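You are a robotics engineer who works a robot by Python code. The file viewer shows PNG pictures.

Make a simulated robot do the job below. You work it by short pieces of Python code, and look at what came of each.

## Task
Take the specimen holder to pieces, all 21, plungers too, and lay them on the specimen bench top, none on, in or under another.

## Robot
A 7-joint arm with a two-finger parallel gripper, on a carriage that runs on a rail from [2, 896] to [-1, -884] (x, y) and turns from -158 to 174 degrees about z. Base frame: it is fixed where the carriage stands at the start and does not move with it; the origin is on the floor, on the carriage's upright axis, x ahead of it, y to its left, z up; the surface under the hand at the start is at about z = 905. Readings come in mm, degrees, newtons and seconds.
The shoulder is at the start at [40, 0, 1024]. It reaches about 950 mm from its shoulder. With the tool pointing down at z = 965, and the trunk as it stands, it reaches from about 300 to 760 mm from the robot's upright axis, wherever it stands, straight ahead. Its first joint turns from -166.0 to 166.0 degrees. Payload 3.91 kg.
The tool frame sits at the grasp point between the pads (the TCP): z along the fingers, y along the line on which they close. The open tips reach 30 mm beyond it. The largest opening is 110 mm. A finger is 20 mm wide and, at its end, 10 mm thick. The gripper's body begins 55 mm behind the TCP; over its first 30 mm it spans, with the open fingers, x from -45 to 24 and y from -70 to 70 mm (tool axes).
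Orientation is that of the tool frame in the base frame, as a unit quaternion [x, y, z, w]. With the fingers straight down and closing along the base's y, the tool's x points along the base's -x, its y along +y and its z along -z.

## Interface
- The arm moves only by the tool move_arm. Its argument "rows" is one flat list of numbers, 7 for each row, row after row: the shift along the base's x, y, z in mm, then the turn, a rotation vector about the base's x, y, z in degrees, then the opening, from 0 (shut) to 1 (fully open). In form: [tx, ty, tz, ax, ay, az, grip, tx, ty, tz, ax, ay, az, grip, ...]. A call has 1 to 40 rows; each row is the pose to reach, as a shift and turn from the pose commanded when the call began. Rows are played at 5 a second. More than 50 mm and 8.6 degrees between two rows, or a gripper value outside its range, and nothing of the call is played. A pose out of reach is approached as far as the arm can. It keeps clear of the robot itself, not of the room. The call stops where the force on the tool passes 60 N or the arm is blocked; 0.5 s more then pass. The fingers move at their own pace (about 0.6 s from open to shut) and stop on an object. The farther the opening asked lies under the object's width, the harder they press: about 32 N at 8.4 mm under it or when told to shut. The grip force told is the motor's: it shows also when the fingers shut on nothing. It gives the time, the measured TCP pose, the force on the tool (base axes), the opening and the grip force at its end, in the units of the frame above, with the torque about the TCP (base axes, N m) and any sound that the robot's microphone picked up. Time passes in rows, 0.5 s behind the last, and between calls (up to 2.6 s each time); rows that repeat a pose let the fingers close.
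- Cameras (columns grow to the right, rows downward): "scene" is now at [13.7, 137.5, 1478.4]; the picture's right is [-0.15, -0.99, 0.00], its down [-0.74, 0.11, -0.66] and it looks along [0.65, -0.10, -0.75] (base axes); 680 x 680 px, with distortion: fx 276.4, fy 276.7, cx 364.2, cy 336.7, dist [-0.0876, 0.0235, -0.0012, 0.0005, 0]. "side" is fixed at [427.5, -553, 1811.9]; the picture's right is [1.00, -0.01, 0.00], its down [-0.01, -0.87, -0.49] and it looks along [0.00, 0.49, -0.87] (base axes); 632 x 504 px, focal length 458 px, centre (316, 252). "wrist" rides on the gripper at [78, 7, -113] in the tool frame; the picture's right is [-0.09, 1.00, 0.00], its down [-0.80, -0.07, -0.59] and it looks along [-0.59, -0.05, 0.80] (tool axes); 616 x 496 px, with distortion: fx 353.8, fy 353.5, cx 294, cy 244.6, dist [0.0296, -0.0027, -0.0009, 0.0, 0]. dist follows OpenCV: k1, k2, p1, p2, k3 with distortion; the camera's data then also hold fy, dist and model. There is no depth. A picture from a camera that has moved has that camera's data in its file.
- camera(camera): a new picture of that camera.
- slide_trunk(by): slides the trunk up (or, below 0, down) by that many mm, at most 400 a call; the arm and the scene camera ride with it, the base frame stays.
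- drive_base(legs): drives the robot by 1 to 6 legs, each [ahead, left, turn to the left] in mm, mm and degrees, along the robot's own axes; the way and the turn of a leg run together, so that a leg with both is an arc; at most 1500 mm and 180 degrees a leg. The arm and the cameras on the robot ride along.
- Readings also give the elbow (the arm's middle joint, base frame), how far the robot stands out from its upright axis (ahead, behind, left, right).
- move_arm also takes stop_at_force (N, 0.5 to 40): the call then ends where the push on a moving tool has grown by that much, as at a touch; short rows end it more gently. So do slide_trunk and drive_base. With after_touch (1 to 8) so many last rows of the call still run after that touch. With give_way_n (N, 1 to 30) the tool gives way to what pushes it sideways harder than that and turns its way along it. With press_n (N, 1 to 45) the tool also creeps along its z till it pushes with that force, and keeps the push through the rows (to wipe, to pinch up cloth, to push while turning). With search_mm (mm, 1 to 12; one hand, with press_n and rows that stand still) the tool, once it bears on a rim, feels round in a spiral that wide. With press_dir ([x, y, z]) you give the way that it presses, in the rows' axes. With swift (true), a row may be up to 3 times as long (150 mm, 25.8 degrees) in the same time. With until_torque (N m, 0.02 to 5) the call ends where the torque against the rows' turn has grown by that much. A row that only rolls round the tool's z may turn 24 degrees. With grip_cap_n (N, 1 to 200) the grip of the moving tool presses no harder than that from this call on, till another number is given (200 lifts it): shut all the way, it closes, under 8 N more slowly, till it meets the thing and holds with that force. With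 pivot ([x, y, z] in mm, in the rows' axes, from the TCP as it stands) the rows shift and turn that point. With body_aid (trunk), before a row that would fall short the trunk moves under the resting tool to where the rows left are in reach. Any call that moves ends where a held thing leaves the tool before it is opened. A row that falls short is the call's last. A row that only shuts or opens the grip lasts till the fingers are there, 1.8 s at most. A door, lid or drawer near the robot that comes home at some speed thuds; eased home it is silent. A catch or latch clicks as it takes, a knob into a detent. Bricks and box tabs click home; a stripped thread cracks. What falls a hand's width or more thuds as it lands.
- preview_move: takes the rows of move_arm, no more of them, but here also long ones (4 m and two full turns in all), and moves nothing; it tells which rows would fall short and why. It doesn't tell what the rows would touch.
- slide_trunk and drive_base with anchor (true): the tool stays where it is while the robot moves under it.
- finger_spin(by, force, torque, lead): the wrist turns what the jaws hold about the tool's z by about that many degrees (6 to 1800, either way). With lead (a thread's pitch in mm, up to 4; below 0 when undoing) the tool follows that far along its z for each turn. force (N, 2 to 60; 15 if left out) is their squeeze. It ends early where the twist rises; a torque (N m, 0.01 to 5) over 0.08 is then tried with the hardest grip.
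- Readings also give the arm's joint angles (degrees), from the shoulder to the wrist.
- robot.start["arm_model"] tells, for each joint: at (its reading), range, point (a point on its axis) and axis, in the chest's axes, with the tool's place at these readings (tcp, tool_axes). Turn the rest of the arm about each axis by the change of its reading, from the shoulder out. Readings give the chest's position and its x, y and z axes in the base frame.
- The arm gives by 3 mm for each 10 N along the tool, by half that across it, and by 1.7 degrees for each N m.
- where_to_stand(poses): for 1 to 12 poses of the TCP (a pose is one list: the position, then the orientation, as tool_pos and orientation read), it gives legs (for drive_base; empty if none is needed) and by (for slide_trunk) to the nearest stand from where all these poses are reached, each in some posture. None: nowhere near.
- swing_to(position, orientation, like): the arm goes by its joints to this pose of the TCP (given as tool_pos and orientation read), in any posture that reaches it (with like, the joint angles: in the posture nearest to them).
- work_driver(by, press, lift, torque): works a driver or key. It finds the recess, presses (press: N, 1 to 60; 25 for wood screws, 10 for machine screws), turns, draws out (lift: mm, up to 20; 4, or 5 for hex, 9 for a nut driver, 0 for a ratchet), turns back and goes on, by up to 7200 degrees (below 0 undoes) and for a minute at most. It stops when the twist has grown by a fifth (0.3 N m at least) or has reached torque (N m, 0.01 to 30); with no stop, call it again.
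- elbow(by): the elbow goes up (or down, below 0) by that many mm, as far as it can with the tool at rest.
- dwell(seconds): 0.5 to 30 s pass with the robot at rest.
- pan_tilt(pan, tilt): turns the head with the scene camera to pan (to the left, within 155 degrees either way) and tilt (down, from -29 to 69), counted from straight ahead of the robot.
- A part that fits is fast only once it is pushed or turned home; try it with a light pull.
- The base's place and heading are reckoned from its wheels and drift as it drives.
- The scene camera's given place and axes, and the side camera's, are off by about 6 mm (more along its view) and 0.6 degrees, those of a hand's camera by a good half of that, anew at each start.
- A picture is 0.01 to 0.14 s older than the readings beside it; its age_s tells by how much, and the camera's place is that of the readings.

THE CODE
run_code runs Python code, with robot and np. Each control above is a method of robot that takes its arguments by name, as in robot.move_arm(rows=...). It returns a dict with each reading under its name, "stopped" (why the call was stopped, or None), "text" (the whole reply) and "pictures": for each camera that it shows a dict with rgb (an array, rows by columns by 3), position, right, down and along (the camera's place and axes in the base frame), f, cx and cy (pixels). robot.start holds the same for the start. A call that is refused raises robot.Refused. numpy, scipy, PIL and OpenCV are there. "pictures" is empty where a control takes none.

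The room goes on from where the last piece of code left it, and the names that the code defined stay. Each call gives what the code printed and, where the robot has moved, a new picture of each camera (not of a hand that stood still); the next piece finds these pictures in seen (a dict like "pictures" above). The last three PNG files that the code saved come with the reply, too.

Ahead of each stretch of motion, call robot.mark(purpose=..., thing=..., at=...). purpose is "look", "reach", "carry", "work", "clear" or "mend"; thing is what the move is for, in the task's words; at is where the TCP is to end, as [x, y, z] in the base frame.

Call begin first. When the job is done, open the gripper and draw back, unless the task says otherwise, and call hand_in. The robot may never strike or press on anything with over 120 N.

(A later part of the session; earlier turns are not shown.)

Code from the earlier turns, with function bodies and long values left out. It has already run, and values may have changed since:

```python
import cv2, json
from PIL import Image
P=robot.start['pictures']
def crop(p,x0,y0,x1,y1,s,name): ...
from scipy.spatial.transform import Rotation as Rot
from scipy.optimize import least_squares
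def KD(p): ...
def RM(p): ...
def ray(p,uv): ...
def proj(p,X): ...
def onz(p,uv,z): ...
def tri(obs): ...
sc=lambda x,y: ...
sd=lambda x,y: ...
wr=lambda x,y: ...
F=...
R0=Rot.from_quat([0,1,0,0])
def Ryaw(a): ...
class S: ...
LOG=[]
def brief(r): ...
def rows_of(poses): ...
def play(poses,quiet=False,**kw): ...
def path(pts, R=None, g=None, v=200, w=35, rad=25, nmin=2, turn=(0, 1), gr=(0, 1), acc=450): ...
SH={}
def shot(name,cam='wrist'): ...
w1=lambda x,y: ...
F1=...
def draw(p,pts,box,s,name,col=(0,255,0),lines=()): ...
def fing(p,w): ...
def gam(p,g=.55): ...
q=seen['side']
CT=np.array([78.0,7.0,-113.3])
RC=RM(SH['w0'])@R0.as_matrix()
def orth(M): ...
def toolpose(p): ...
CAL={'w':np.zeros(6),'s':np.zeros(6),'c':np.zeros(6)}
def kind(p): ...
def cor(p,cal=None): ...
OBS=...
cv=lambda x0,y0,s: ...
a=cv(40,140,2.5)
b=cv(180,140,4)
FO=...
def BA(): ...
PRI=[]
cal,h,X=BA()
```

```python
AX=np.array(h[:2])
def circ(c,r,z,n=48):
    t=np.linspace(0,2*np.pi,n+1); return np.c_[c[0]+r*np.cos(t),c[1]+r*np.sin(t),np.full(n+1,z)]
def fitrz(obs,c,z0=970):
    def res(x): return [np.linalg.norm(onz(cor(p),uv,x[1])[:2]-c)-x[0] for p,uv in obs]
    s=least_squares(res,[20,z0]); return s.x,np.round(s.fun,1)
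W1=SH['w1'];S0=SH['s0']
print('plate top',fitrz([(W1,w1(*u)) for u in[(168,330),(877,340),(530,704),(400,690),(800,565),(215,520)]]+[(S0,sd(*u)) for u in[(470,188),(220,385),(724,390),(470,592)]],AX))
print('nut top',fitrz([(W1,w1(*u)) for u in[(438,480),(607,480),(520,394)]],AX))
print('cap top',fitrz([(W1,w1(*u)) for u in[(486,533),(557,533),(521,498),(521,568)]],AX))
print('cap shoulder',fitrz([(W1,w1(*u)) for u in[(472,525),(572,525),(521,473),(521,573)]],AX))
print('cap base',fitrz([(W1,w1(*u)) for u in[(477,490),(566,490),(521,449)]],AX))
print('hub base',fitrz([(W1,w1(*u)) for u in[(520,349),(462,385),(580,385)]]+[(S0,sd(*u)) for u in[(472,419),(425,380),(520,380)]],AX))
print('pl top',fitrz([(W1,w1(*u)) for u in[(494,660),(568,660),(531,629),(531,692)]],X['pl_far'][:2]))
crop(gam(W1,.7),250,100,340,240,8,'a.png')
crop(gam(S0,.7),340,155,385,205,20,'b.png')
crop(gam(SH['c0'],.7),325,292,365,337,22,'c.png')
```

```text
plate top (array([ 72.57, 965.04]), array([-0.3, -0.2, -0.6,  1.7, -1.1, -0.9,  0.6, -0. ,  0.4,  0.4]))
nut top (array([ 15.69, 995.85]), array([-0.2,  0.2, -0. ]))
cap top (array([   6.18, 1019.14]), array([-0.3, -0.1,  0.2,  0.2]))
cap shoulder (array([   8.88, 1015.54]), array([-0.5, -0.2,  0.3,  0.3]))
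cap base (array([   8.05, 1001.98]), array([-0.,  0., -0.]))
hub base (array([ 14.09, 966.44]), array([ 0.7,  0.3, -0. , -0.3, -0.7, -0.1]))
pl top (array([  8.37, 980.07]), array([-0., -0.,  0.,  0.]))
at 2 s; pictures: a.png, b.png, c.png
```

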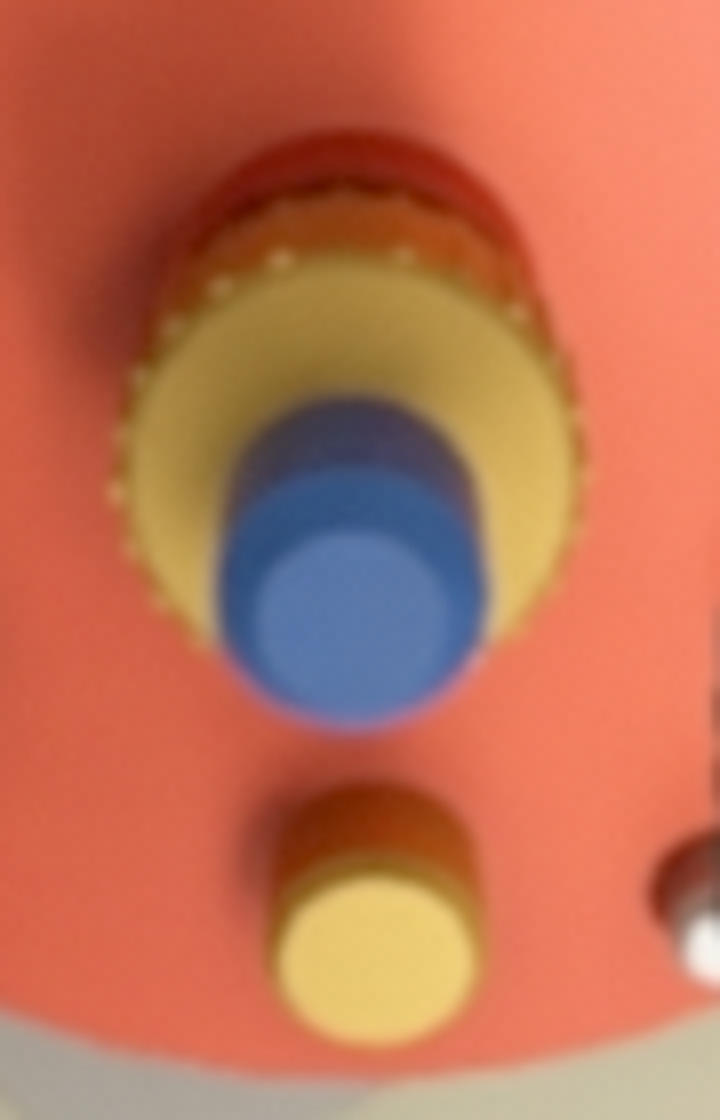

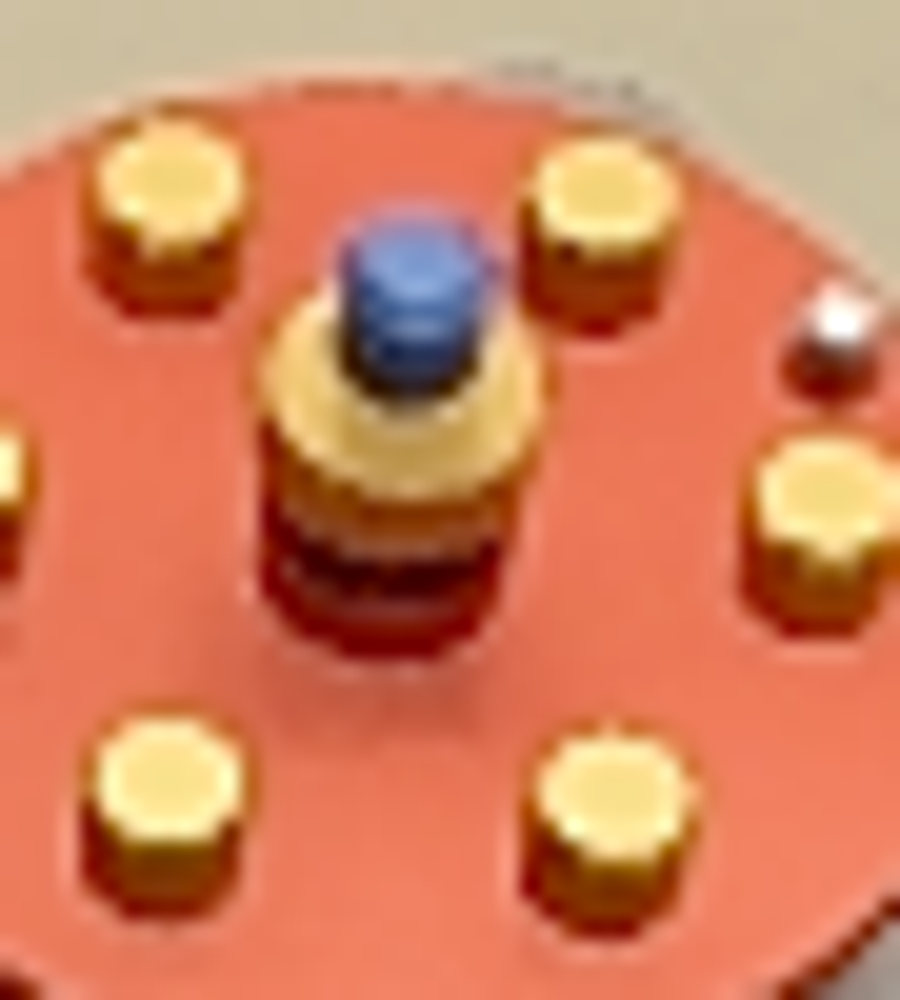

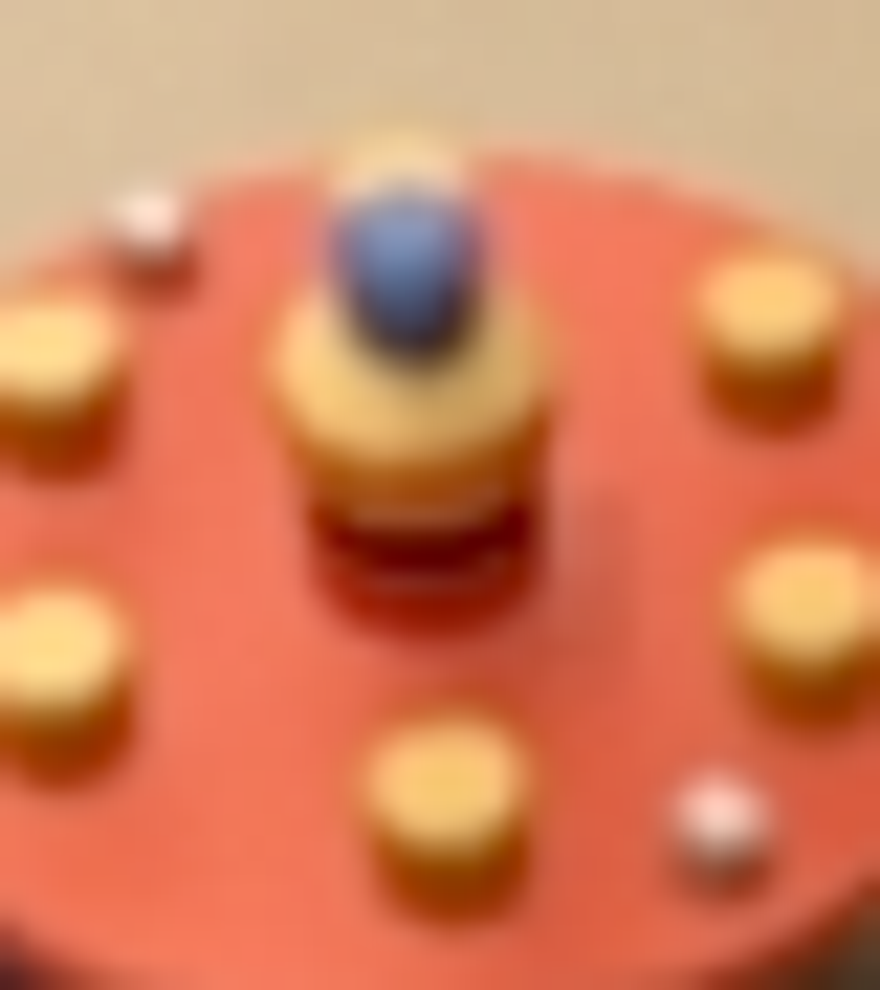

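```python
def hold(g,n=1): return [(S.p.copy(),S.R,g)]*n
def tp(r):
    p=r['pictures'].get('wrist') if r.get('pictures') else None
    if p is None: p=robot.camera(camera='wrist')['pictures']['wrist']
    c,Rt=toolpose(p); print('   tcp',c,'minus cmd',c-S.p,'rot err',(Rot.from_matrix(Rt)*S.R.inv()).as_rotvec(degrees=True)); return c
robot.mark(purpose='reach',thing='blue cap of the specimen holder',at=[534.4,106,1033])
r=play(path([(534.2,105.9,1033)],g=30,v=80)); tp(r); shot('w2')
r=play(hold(0),grip_cap_n=25); tp(r); shot('w3')
crop(gam(SH['w3'],.7),200,100,400,300,5,'a.png')
robot.mark(purpose='work',thing='blue cap of the specimen holder',at=[534.4,106,1058])
r=play(path([(534.2,105.9,1058)],v=22),stop_at_force=14); tp(r); shot('w4')
crop(gam(SH['w4'],.7),200,100,400,300,5,'b.png')
```

```text
{'stopped': None, 'clock': 3.9, 'tool_pos': [532.7, 104.9, 1031.9], 'orientation': [0.0, 1.0, -0.001, -0.001], 'force': [0.1, -0.3, -0.1], 'wrist_torque': [-0.01, -0.01, 0.04], 'width': 29.0, 'gripper_force': 0.0, 'joint angles': [-22.0, 20.7, -12.6, 96.7, 4.9, 63.3, 8.0]}
  extra {"joints allow a turn about the tool's z of": [210.0, -190.0]}
   tcp [ 533.32  104.11 1031.93] minus cmd [-0.88 -1.79 -1.07] rot err [-0.08  0.13 -0.09]
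{'stopped': None, 'clock': 4.8, 'tool_pos': [533.7, 106.8, 1032.7], 'orientation': [-0.001, 1.0, 0.001, -0.002], 'force': [-1.8, 3.1, 0.5], 'wrist_torque': [-0.03, 0.03, -0.02], 'width': 17.1, 'gripper_force': 22.3, 'joint angles': [-22.0, 20.8, -12.5, 96.6, 5.1, 63.4, 7.9]}
  extra {'mean force': [-0.36, 2.38, -0.02], "joints allow a turn about the tool's z of": [210.0, -190.0]}
   tcp [ 532.63  105.73 1032.67] minus cmd [-1.57 -0.17 -0.33] rot err [0.08 0.24 0.05]
{'stopped': None, 'clock': 6.6, 'tool_pos': [534.9, 106.4, 1056.2], 'orientation': [-0.001, 1.0, 0.001, -0.001], 'force': [-0.4, 0.2, -0.6], 'wrist_torque': [-0.02, 0.03, 0.0], 'width': 17.1, 'gripper_force': 21.8, 'joint angles': [-21.9, 19.6, -12.5, 94.2, 4.6, 66.9, 8.1]}
  extra {"joints allow a turn about the tool's z of": [210.0, -190.0], 'heard': 'pop'}
   tcp [ 533.76  104.42 1056.75] minus cmd [-0.44 -1.48 -1.25] rot err [0.06 0.18 0.06]
at 7 s; pictures: scene, wrist, side, a.png, b.png
```

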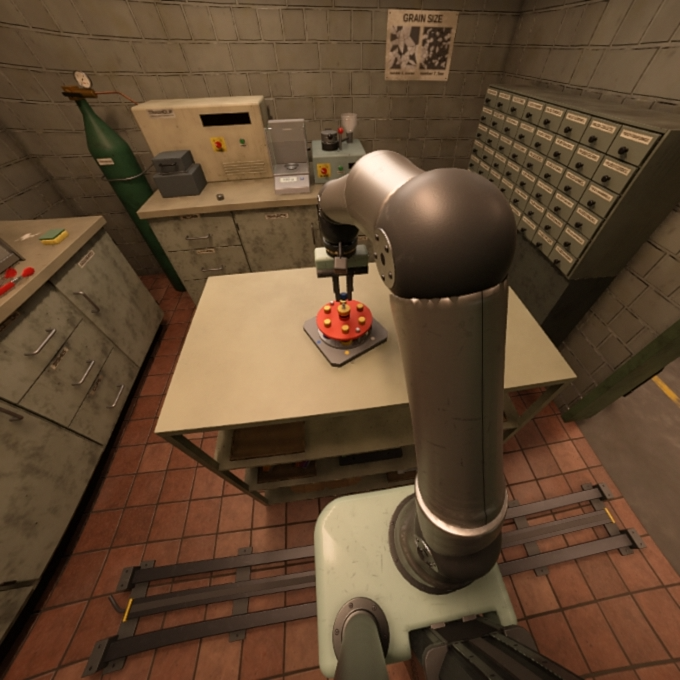

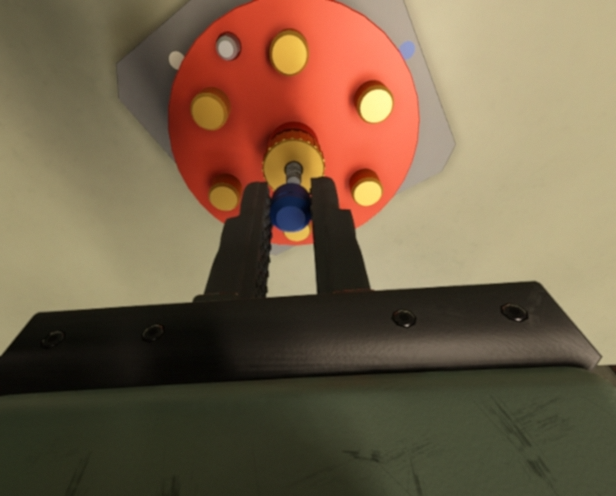

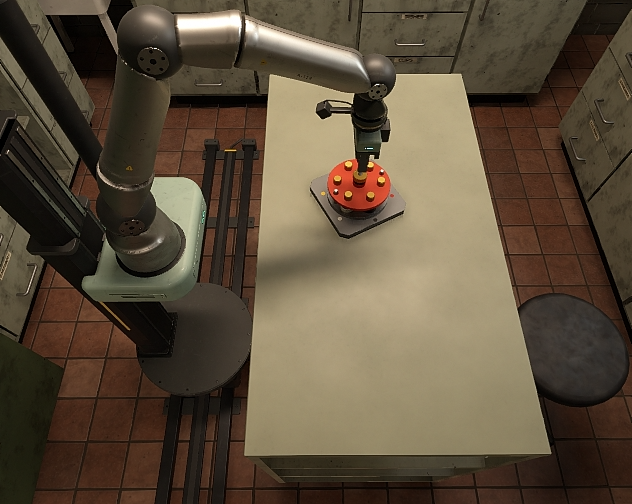

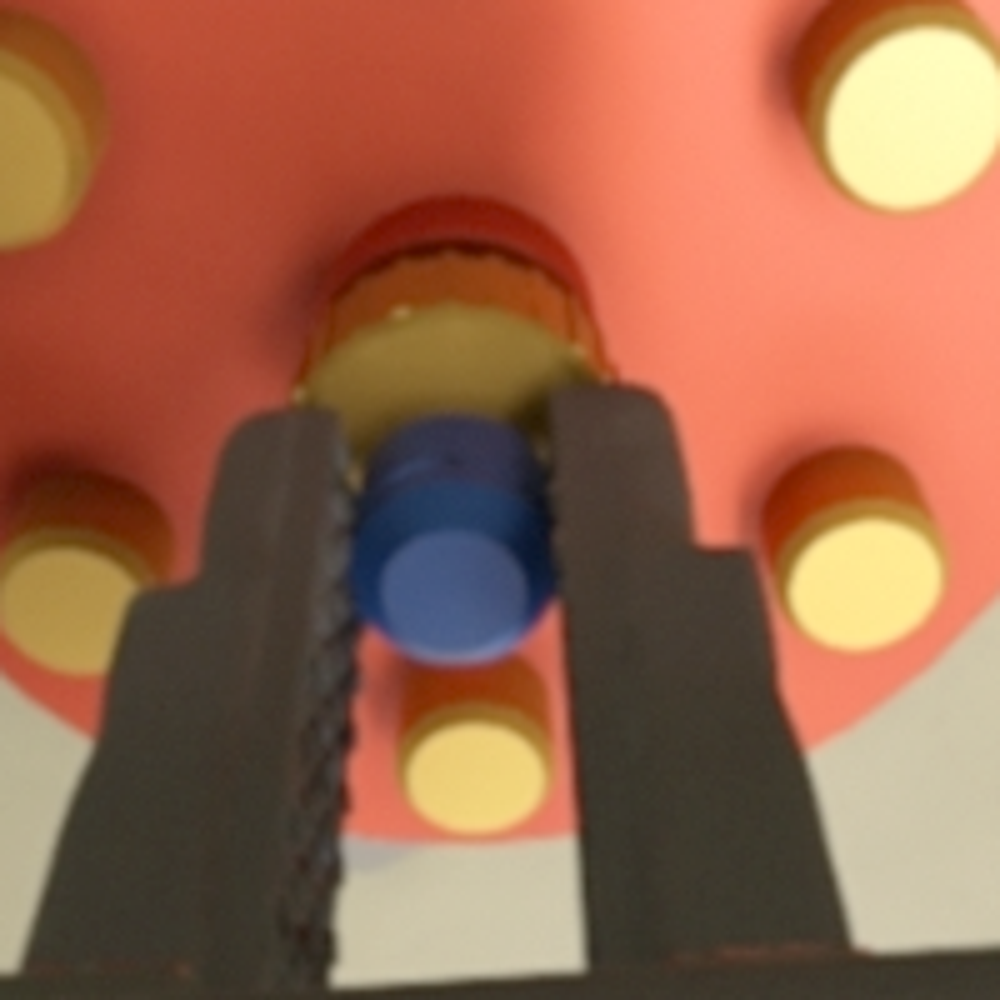

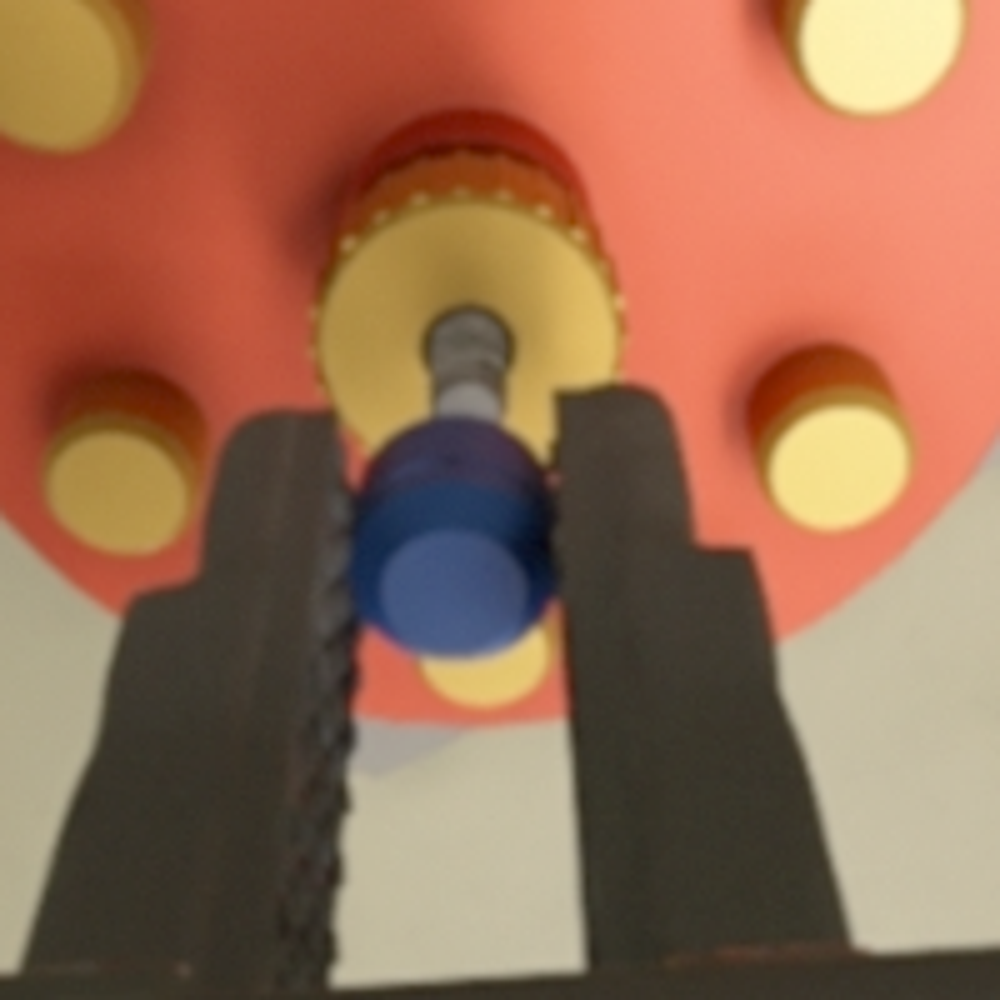

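```python
def play(poses,quiet=False,**kw):
    r=robot.move_arm(rows=rows_of(poses),**kw)
    c,Rt=toolpose(robot.camera(camera='wrist')['pictures']['wrist']); r['tcp']=c; S.act=c
    if r['stopped'] or kw.get('press_n') or kw.get('give_way_n'):
        S.p=c.copy(); S.R=poses[-1][1] ; S.g=poses[-1][2]
    else:
        S.p,S.R,S.g=np.array(poses[-1][0],float),poses[-1][1],poses[-1][2]
    re=(Rot.from_matrix(Rt)*S.R.inv()).as_rotvec(degrees=True)
    LOG.append((S.p.copy(),S.R,S.g,{k:v for k,v in r.items() if k!='pictures'}))
    print(f"t{r['clock']} tcp{c} d{c-np.array(poses[-1][0])} re{re} F{r['force']} T{r['wrist_torque']} w{r['width']} gf{r['gripper_force']} j7 {r['joint angles'][6]}",r['stopped'] or '',('heard '+str(r['heard'])) if 'heard' in r else '')
    return r
def line(d,step):
    d=np.array(d,float); n=int(np.ceil(np.linalg.norm(d)/step)); return [(S.p+d*k/n,S.R,S.g) for k in range(1,n+1)]
robot.mark(purpose='carry',thing='blue cap of the specimen holder',at=[420,-260,936])
r=play(path([(534,106,1075),(420,-260,1030),(420,-260,947)],v=240,rad=[17,70]))
shot('w5')
r=play(line((0,0,-18),2),stop_at_force=2.5); print(r['text']); shot('w6')
crop(gam(SH['w6'],.7),200,100,400,300,5,'a.png')
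```

```text
t9.8 tcp[ 419.47 -262.4   947.1 ] d[-0.53 -2.4   0.1 ] re[ 0.07  0.22 -0.03] F[0.0, -0.7, -0.3] T[0.0, 0.0, -0.03] w17.1 gf22.2 j7 -46.0  
t11.9 tcp[ 419.37 -260.81  935.6 ] d[-0.63 -0.81  6.6 ] re[0.   0.22 0.07] F[0.8, -0.3, 0.4] T[-0.04, -0.01, 0.02] w17.1 gf22.0 j7 -46.4 stopped in row 8: the force on the tool changed by as much as was asked; the commanded pose now lies on the row's line, as far along as the tool got 
clock: 11.9
tool_pos: [418.7, -259.8, 935.6]
orientation: [-0.001, 1.0, 0.001, -0.001]
force: [0.8, -0.3, 0.4]
wrist_torque: [-0.04, -0.01, 0.02]
width: 17.1
gripper_force: 22.0
joint angles: [13.0, 23.6, -25.8, 112.2, 13.6, 47.3, -46.4]
elbow: [217.5, -57.6, 1356.3]
joints allow a turn about the tool's z of: [260.0, -190.0]
trunk travel left (down, up): [-469.0, 121.0]
robot x, y, heading: [1.5, -2.2, 0.1]
stands out: [480.0, 209.0, 1106.0, 1095.0]
chest position: [-0.7, 0.0, 1024.2]
chest axes: [[1.0, 0.0, 0.0], [0.0, 1.0, 0.0], [0.0, 0.0, 1.0]]
head pan, tilt: [-8.7, 48.7]
stopped in row 8: the force on the tool changed by as much as was asked; the commanded pose now lies on the row's line, as far along as the tool got
at 12 s; pictures: scene, wrist, side, a.png
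```

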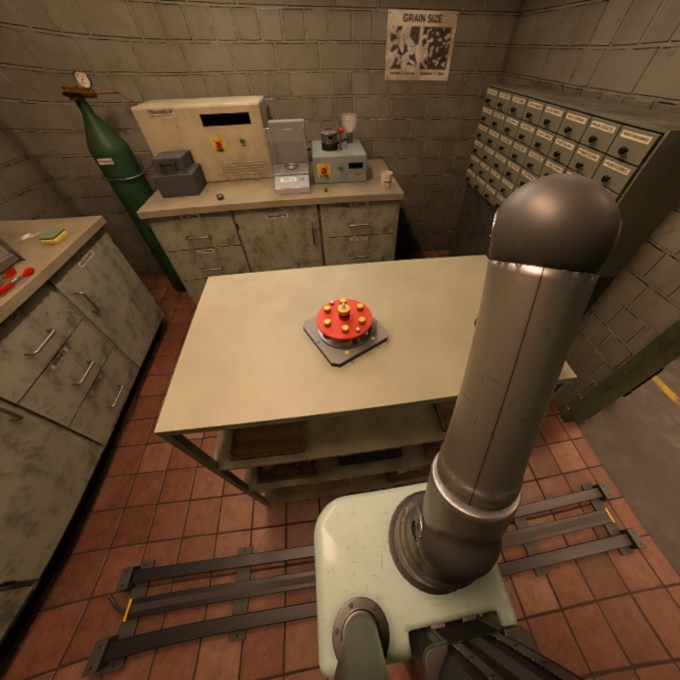

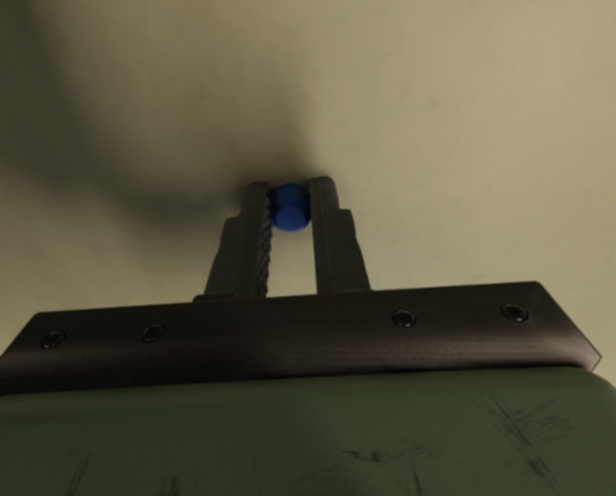

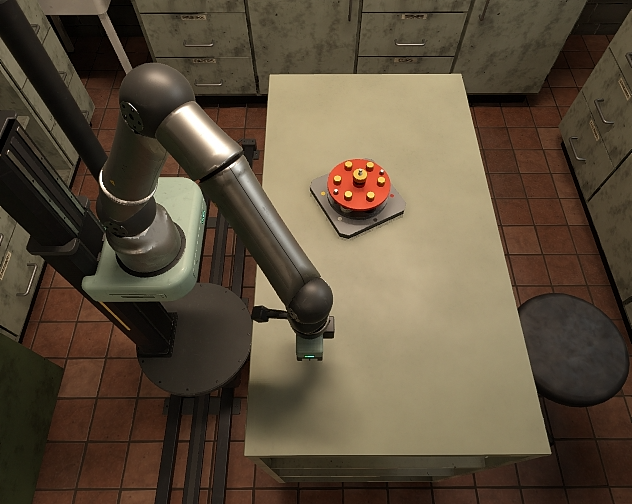

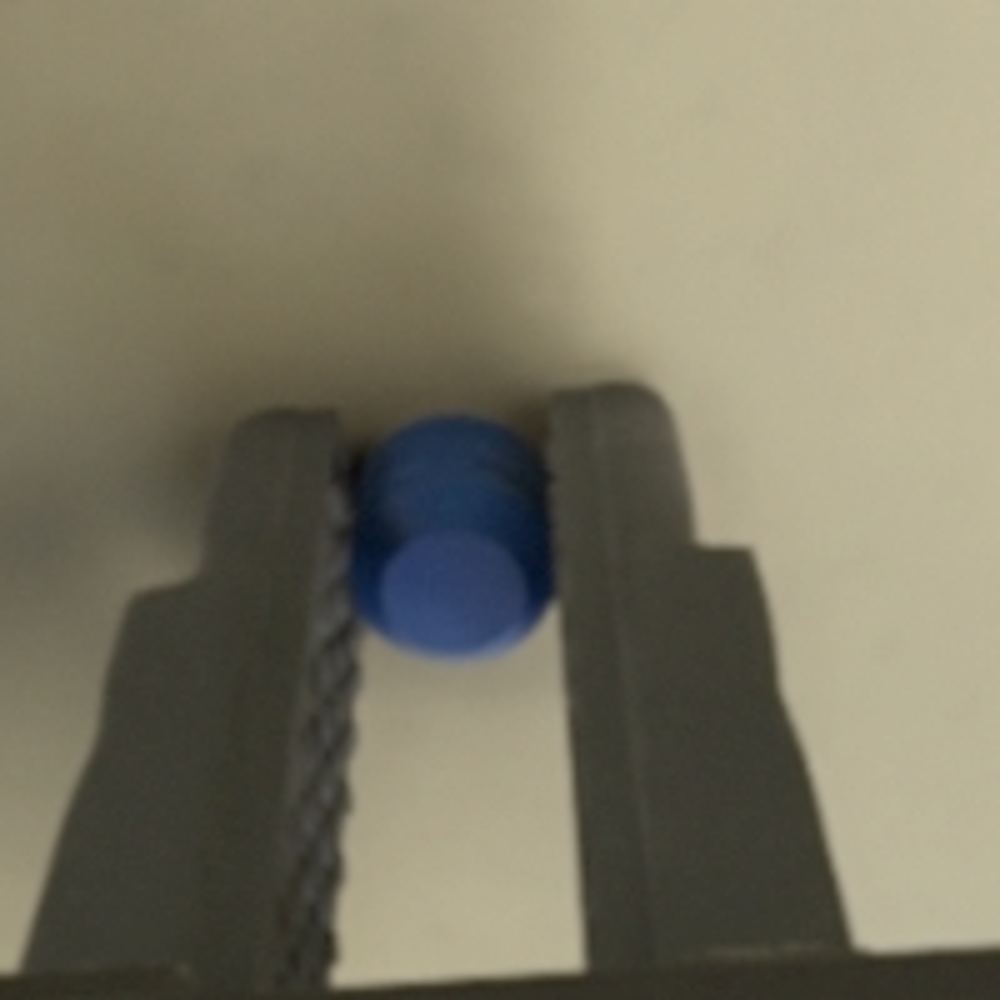

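```python
S.p=np.array([420,-260,935.6])
def play(poses,quiet=False,**kw):
    p0=S.p.copy(); r=robot.move_arm(rows=rows_of(poses),**kw)
    c,Rt=toolpose(robot.camera(camera='wrist')['pictures']['wrist']); r['tcp']=c; S.act=c
    if kw.get('press_n') or kw.get('give_way_n'):
        S.p=c.copy(); S.R=poses[-1][1] ; S.g=poses[-1][2]
    elif r['stopped']:
        pts=[p0]+[np.array(q[0],float) for q in poses]; best=(1e9,None,None)
        for i in range(len(poses)):
            a,b=pts[i],pts[i+1]; t=np.clip((c-a)@(b-a)/max((b-a)@(b-a),1e-9),0,1); q=a+t*(b-a)
            if np.linalg.norm(q-c)<best[0]: best=(np.linalg.norm(q-c),q,i)
        S.p=best[1]; S.R=poses[best[2]][1]; S.g=poses[best[2]][2]
    else:
        S.p,S.R,S.g=np.array(poses[-1][0],float),poses[-1][1],poses[-1][2]
    re=(Rot.from_matrix(Rt)*S.R.inv()).as_rotvec(degrees=True)
    LOG.append((S.p.copy(),S.R,S.g,{k:v for k,v in r.items() if k!='pictures'}))
    print(f"t{r['clock']} tcp{c} d{c-S.p} re{re} F{r['force']} T{r['wrist_torque']} w{r['width']} gf{r['gripper_force']} j7 {r['joint angles'][6]}",r['stopped'] or '',('heard '+str(r['heard'])) if 'heard' in r else '')
    return r
z5=cv(200,100,5)
def zat(p,uv,c,r):
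    # height at which the pixel's ray meets the near side of an upright cylinder
    o,d=ray(cor(p),uv); e=o[:2]-c; A=d[:2]@d[:2];B=2*e@d[:2];C=e@e-r*r; D=B*B-4*A*C
    t=(-B-np.sqrt(max(D,0)))/(2*A); return o[2]+t*d[2]
W4=SH['w4']
print('nut top',fitrz([(W4,z5(*u)) for u in[(320,340),(617,335),(467,199)]],AX), 'hole',fitrz([(W4,z5(*u)) for u in[(425,350),(515,348),(470,305)]],AX))
print('nut bottom',zat(W4,z5(467,153),AX,16),zat(SH['w3'],z5(455,252),AX,16),'washer',zat(W4,z5(467,144),AX,15),'hub',zat(W4,z5(467,110),AX,14))
s20=cv(340,155,20)
print([zat(S0,s20(395,y),AX,r) for y,r in[(495,15.5),(535,16),(560,16),(595,14),(620,14),(660,14)]])
c22=cv(325,292,22)
print([zat(SH['c0'],c22(425,y),AX,r) for y,r in[(465,15.5),(500,16),(530,16),(565,14),(590,14),(635,14)]])
SH['s2']=seen['side'];SH['c2']=seen['scene']
crop(gam(W4,.7),260,115,330,200,12,'a.png')
crop(gam(SH['s2'],.7),340,155,385,205,20,'b.png')
crop(gam(SH['w2'],.7),200,100,400,300,5,'c.png')
```

```text
nut top (array([ 15.58, 993.78]), array([ 0.4, -0.4,  0. ])) hole (array([ 11.03, 967.63]), array([ 2.5,  2. , -4.5]))
nut bottom 981.1561850789075 981.4264468496917 washer 975.1912403461471 hub 960.1479224794066
[np.float64(996.3716565823586), np.float64(989.8881305083528), np.float64(985.3852459183822), np.float64(976.4055468998497), np.float64(971.7636506916998), np.float64(964.2302999634695)]
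[np.float64(995.2278740682651), np.float64(990.2134630674072), np.float64(985.4488182401225), np.float64(977.840303014756), np.float64(973.7625312134678), np.float64(966.3270911486838)]
at 12 s; pictures: a.png, b.png, c.png
```

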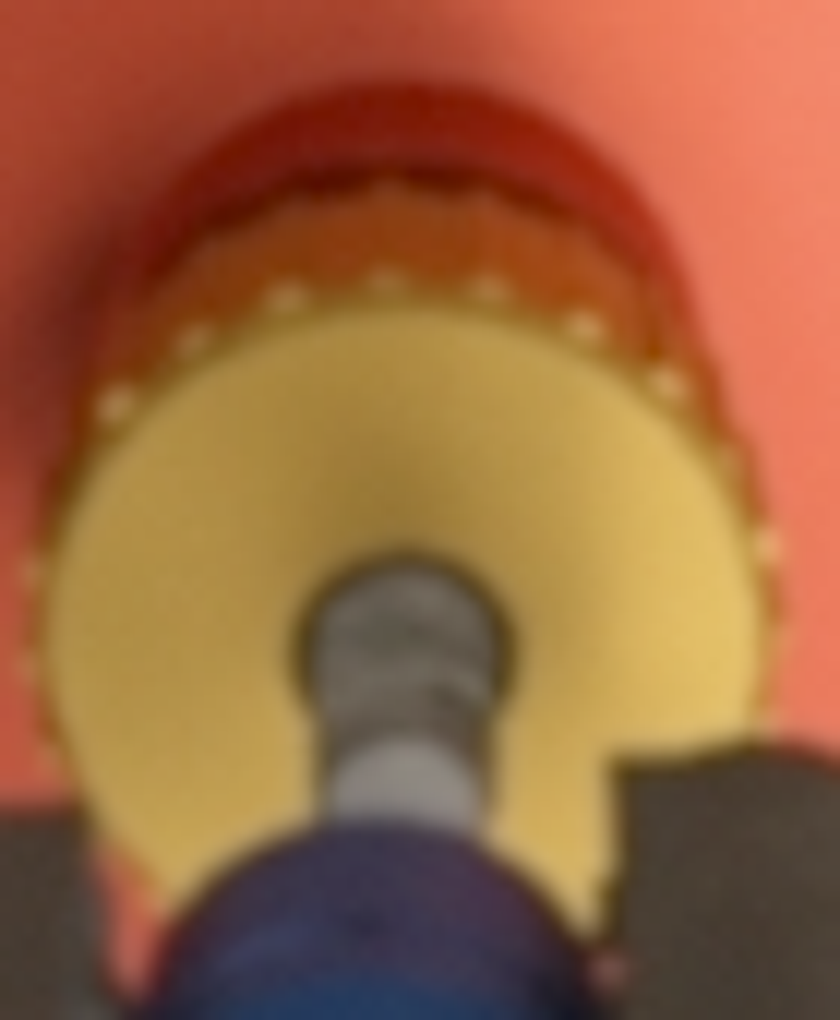

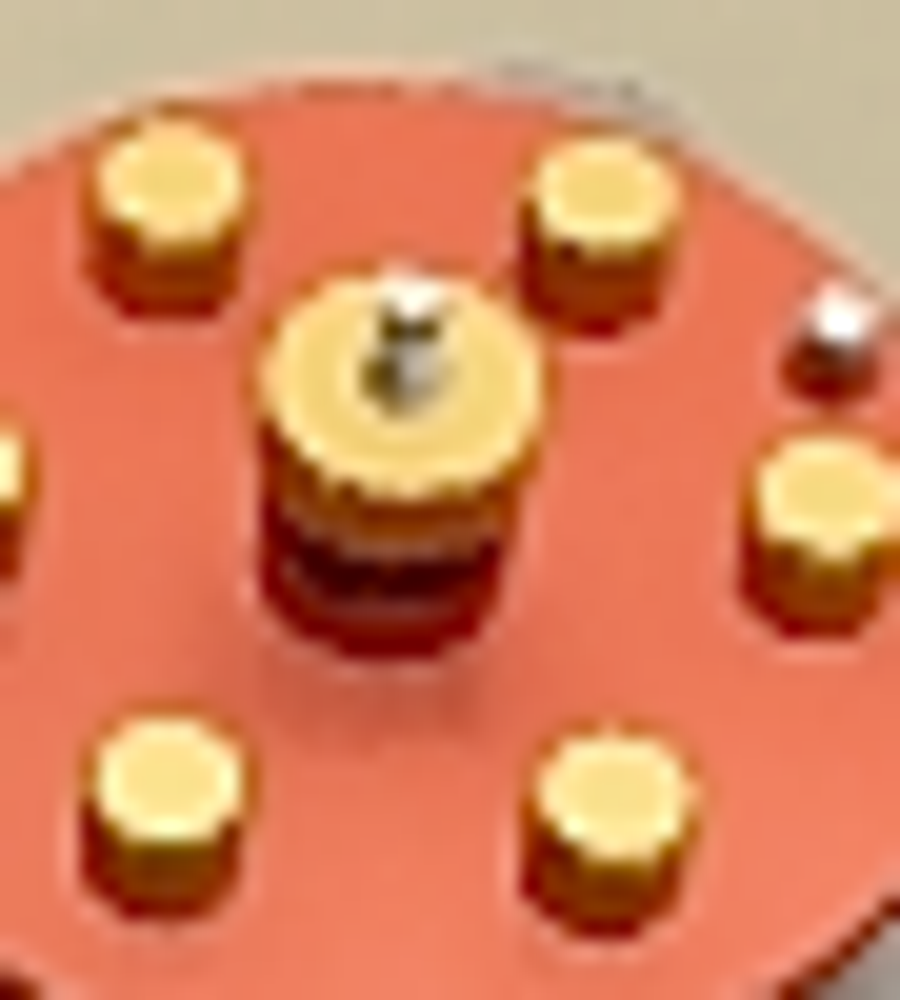

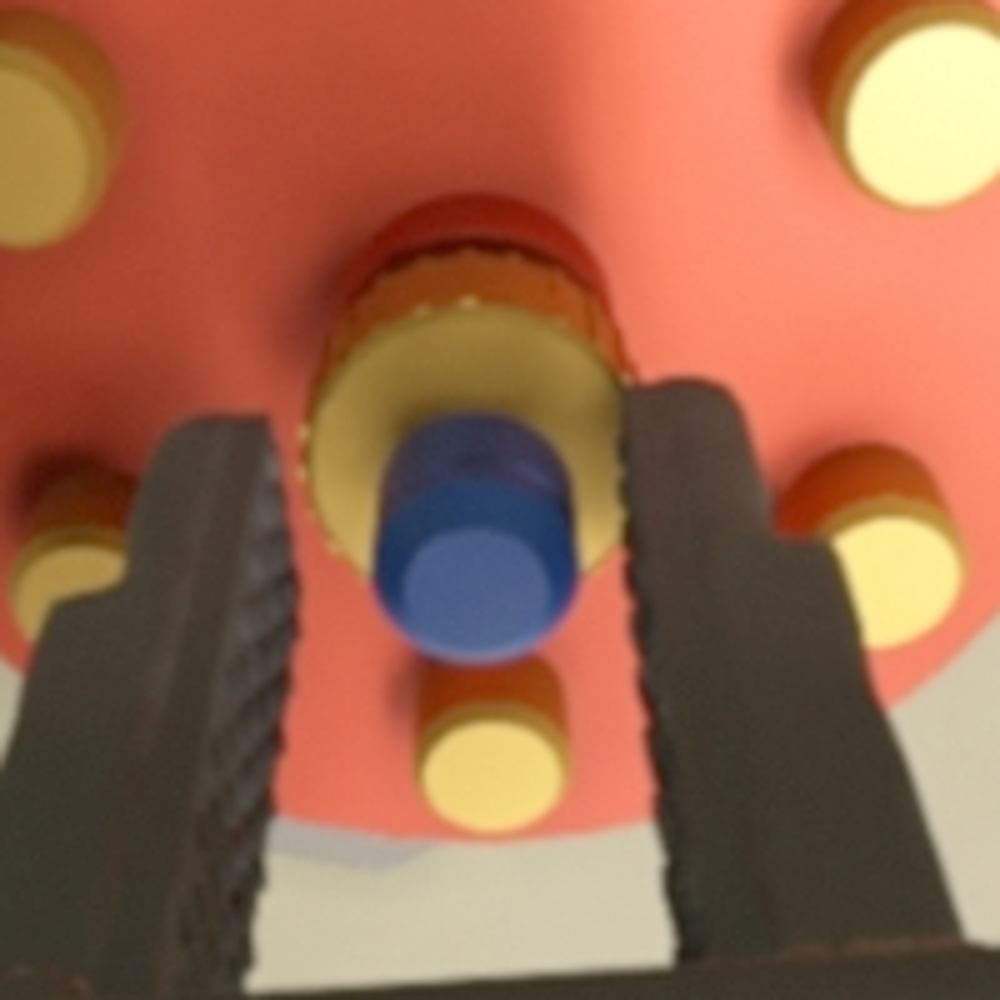

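```python
robot.mark(purpose='clear',thing='blue cap of the specimen holder',at=[420,-260,935.6])
r=play(hold(30))
robot.mark(purpose='reach',thing='knurled nut of the specimen holder',at=[533.7,106,1016])
r=play(path([(420,-260,1040),(533.9,106,1090),(533.9,106,1016)],g=46,v=240,rad=[75,38],gr=(.15,.7)))
p=shot('w7')
draw(gam(cor(p),.7),[X[k] for k in X if k.startswith('pl')],(160,20,440,300),3.5,'a.png',lines=[circ(AX,15.5,995.5)])
```

```text
t12.5 tcp[ 419.37 -260.81  935.6 ] d[-0.63 -0.81 -0.  ] re[0.   0.22 0.06] F[0.1, -0.2, 0.4] T[0.04, -0.03, -0.02] w30.0 gf0.0 j7 -46.4  
t15.8 tcp[ 534.37  104.29 1016.48] d[ 0.47 -1.71  0.48] re[-0.24  0.11 -0.03] F[0.1, 0.4, -0.4] T[-0.01, -0.03, 0.02] w46.2 gf0.2 j7 8.6
at 16 s; pictures: scene, wrist, side, a.png
```

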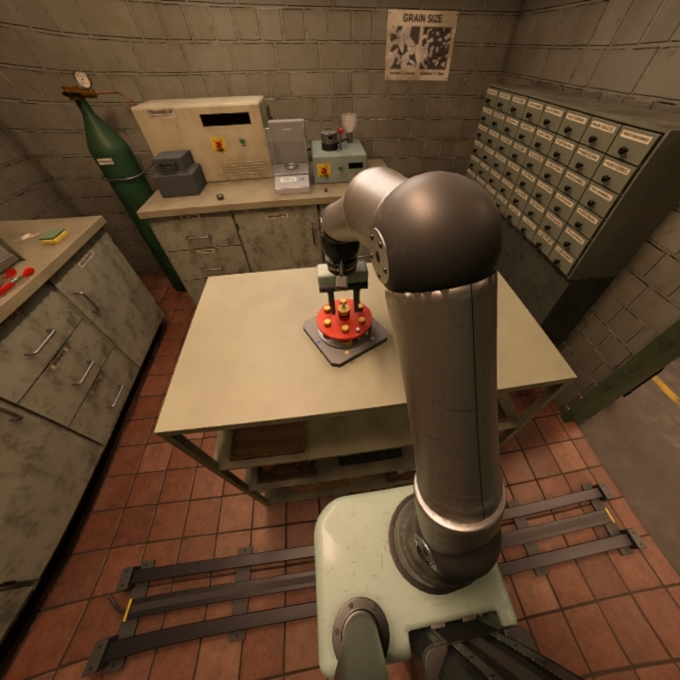

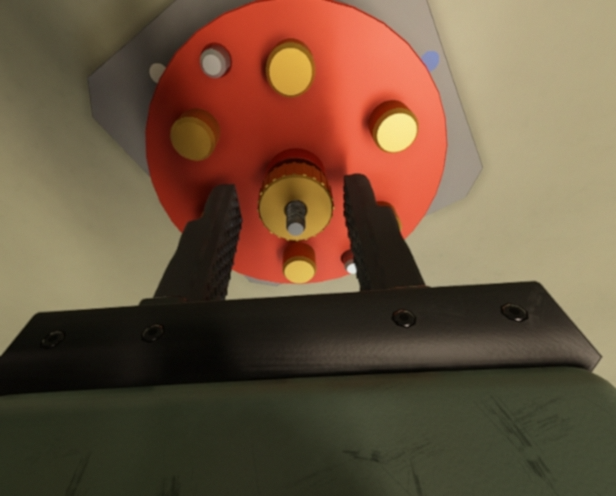

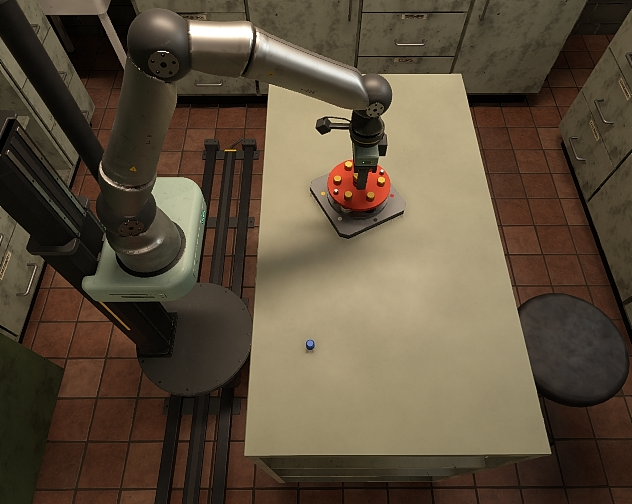

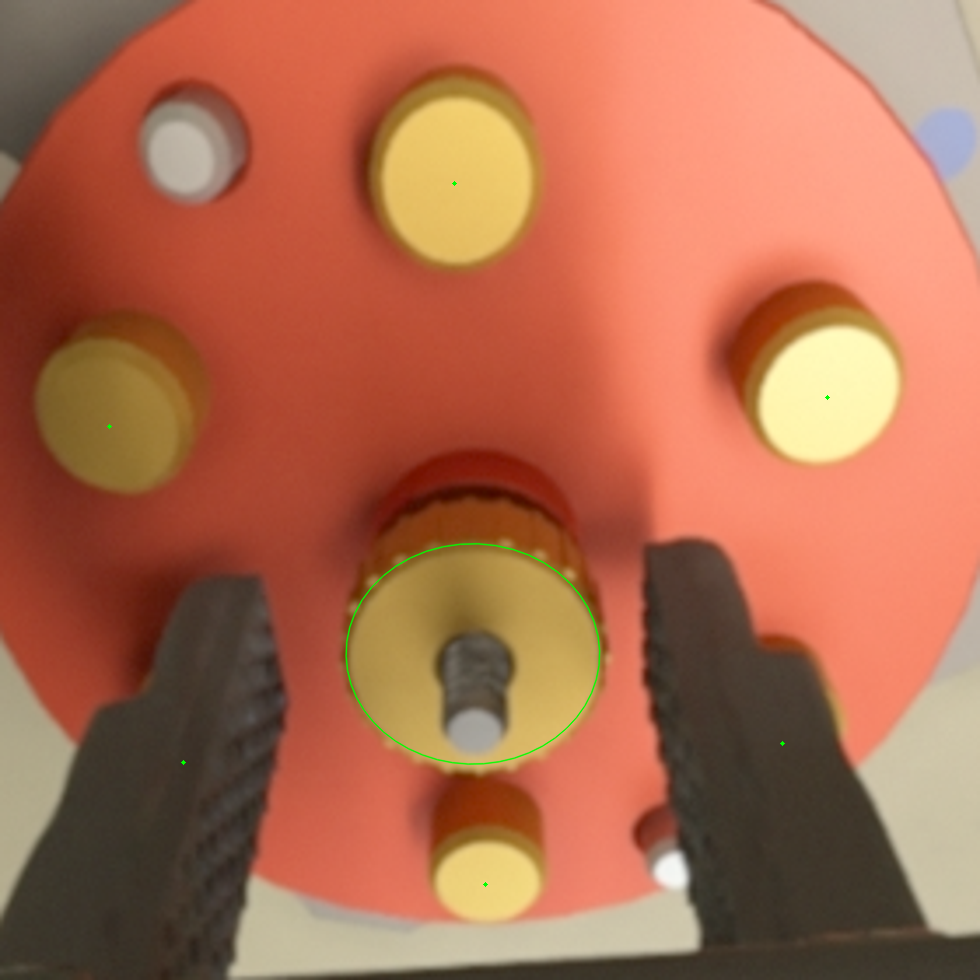

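```python
robot.mark(purpose='work',thing='knurled nut of the specimen holder',at=[534,106,1018])
r=robot.finger_spin(by=-360,force=20,torque=1.0,lead=-1.25); print(r['text'])
p=shot('w8'); print(toolpose(p))
draw(gam(cor(p),.7),[X[k] for k in X if k.startswith('pl')],(160,20,440,300),3.5,'a.png',lines=[circ(AX,15.5,996.5)])
```

```text
clock: 28.3
tool_pos: [534.1, 107.3, 1018.4]
orientation: [1.0, 0.0, 0.0, 0.002]
force: [0.4, 0.0, -0.4]
mean force: [-0.32, 0.04, -1.78]
wrist_torque: [0.0, -0.03, -0.01]
width: 48.2
gripper_force: 0.0
joint angles: [24.2, 28.5, 49.0, 97.8, -23.8, 64.8, -148.1]
elbow: [238.1, -57.0, 1346.7]
trunk travel left (down, up): [-469.0, 121.0]
robot x, y, heading: [1.5, -2.2, 0.1]
stands out: [637.0, 209.0, 1106.0, 1095.0]
chest position: [-0.6, 0.0, 1024.5]
chest axes: [[1.0, 0.0, -0.0001], [0.0, 1.0, 0.0], [0.0001, 0.0, 1.0]]
head pan, tilt: [-8.7, 48.7]
fingers rolled: -360.0
strokes: 3
(array([ 535.29,  108.74, 1017.37]), array([[ 1.  , -0.  , -0.  ],
       [-0.  , -1.  , -0.01],
       [-0.  ,  0.01, -1.  ]]))
at 28 s; pictures: scene, wrist, side, a.png
```

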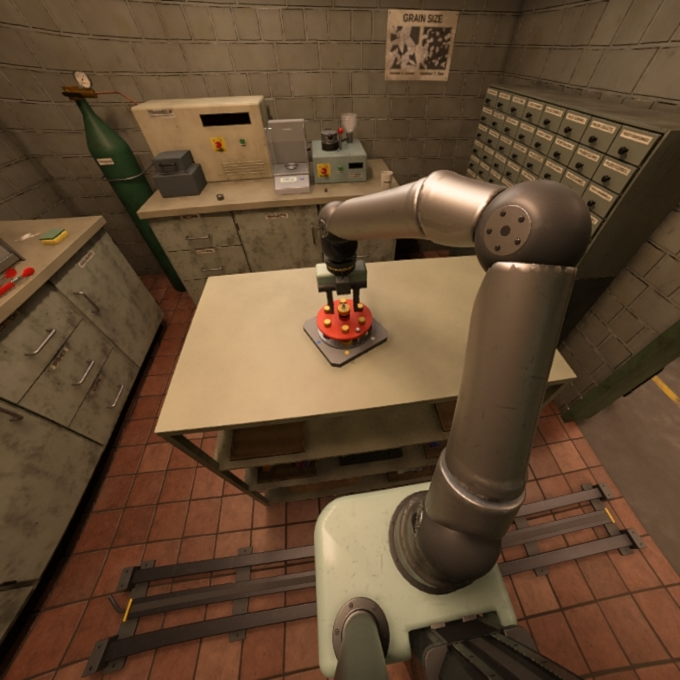

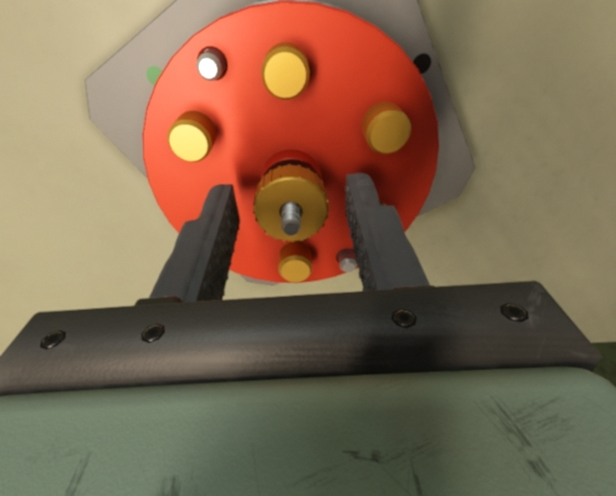

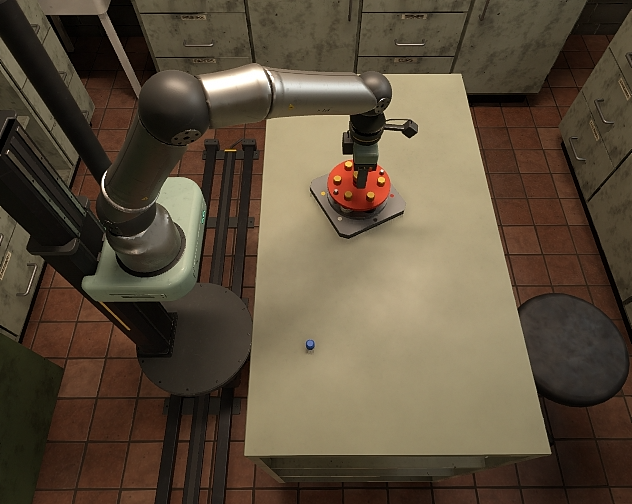

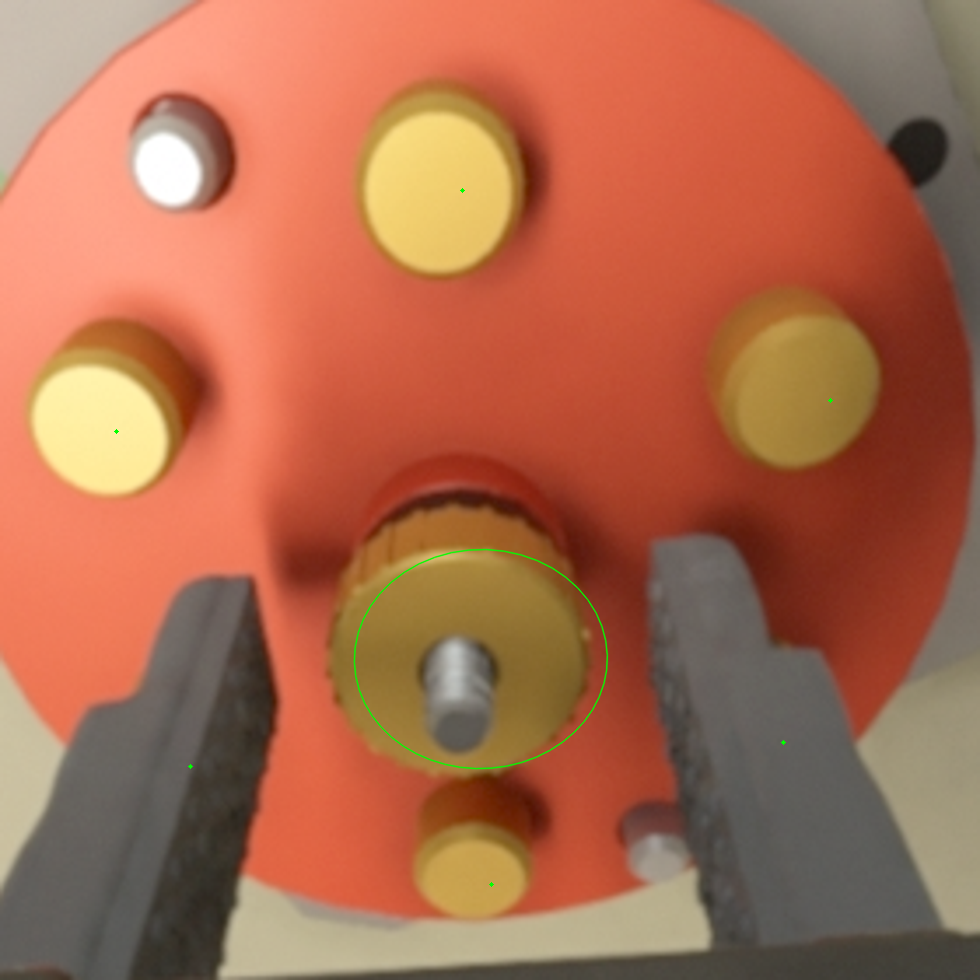

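```python
r=robot.finger_spin(by=-1800,force=20,torque=1.0,lead=-1.25); print(r['text'])
p=shot('w9'); print(toolpose(p))
draw(gam(cor(p),.7),[X[k] for k in X if k.startswith('pl')],(160,20,440,300),3.5,'a.png',lines=[circ(AX,15.5,1003.5)])
```

```text
clock: 70.6
tool_pos: [534.5, 108.7, 1026.7]
orientation: [0.965, 0.262, 0.005, 0.001]
force: [0.6, -0.3, -1.1]
wrist_torque: [0.08, 0.0, 0.02]
width: 31.2
gripper_force: 17.9
joint angles: [34.3, 35.7, 66.5, 97.5, -34.9, 69.8, -169.6]
elbow: [256.5, -101.2, 1324.7]
trunk travel left (down, up): [-470.0, 120.0]
robot x, y, heading: [1.5, -2.2, 0.1]
stands out: [630.0, 209.0, 1106.0, 1095.0]
chest position: [-0.6, 0.0, 1024.6]
chest axes: [[1.0, 0.0, 0.0], [0.0, 1.0, 0.0], [0.0, 0.0, 1.0]]
head pan, tilt: [-8.7, 48.7]
fingers rolled: -1110.0
strokes: 7
stopped: it has come off its thread and is still held
(array([ 534.45,  109.55, 1027.1 ]), array([[ 0.86,  0.5 ,  0.01],
       [ 0.5 , -0.86,  0.  ],
       [ 0.01,  0.  , -1.  ]]))
at 71 s; pictures: scene, wrist, side, a.png
```

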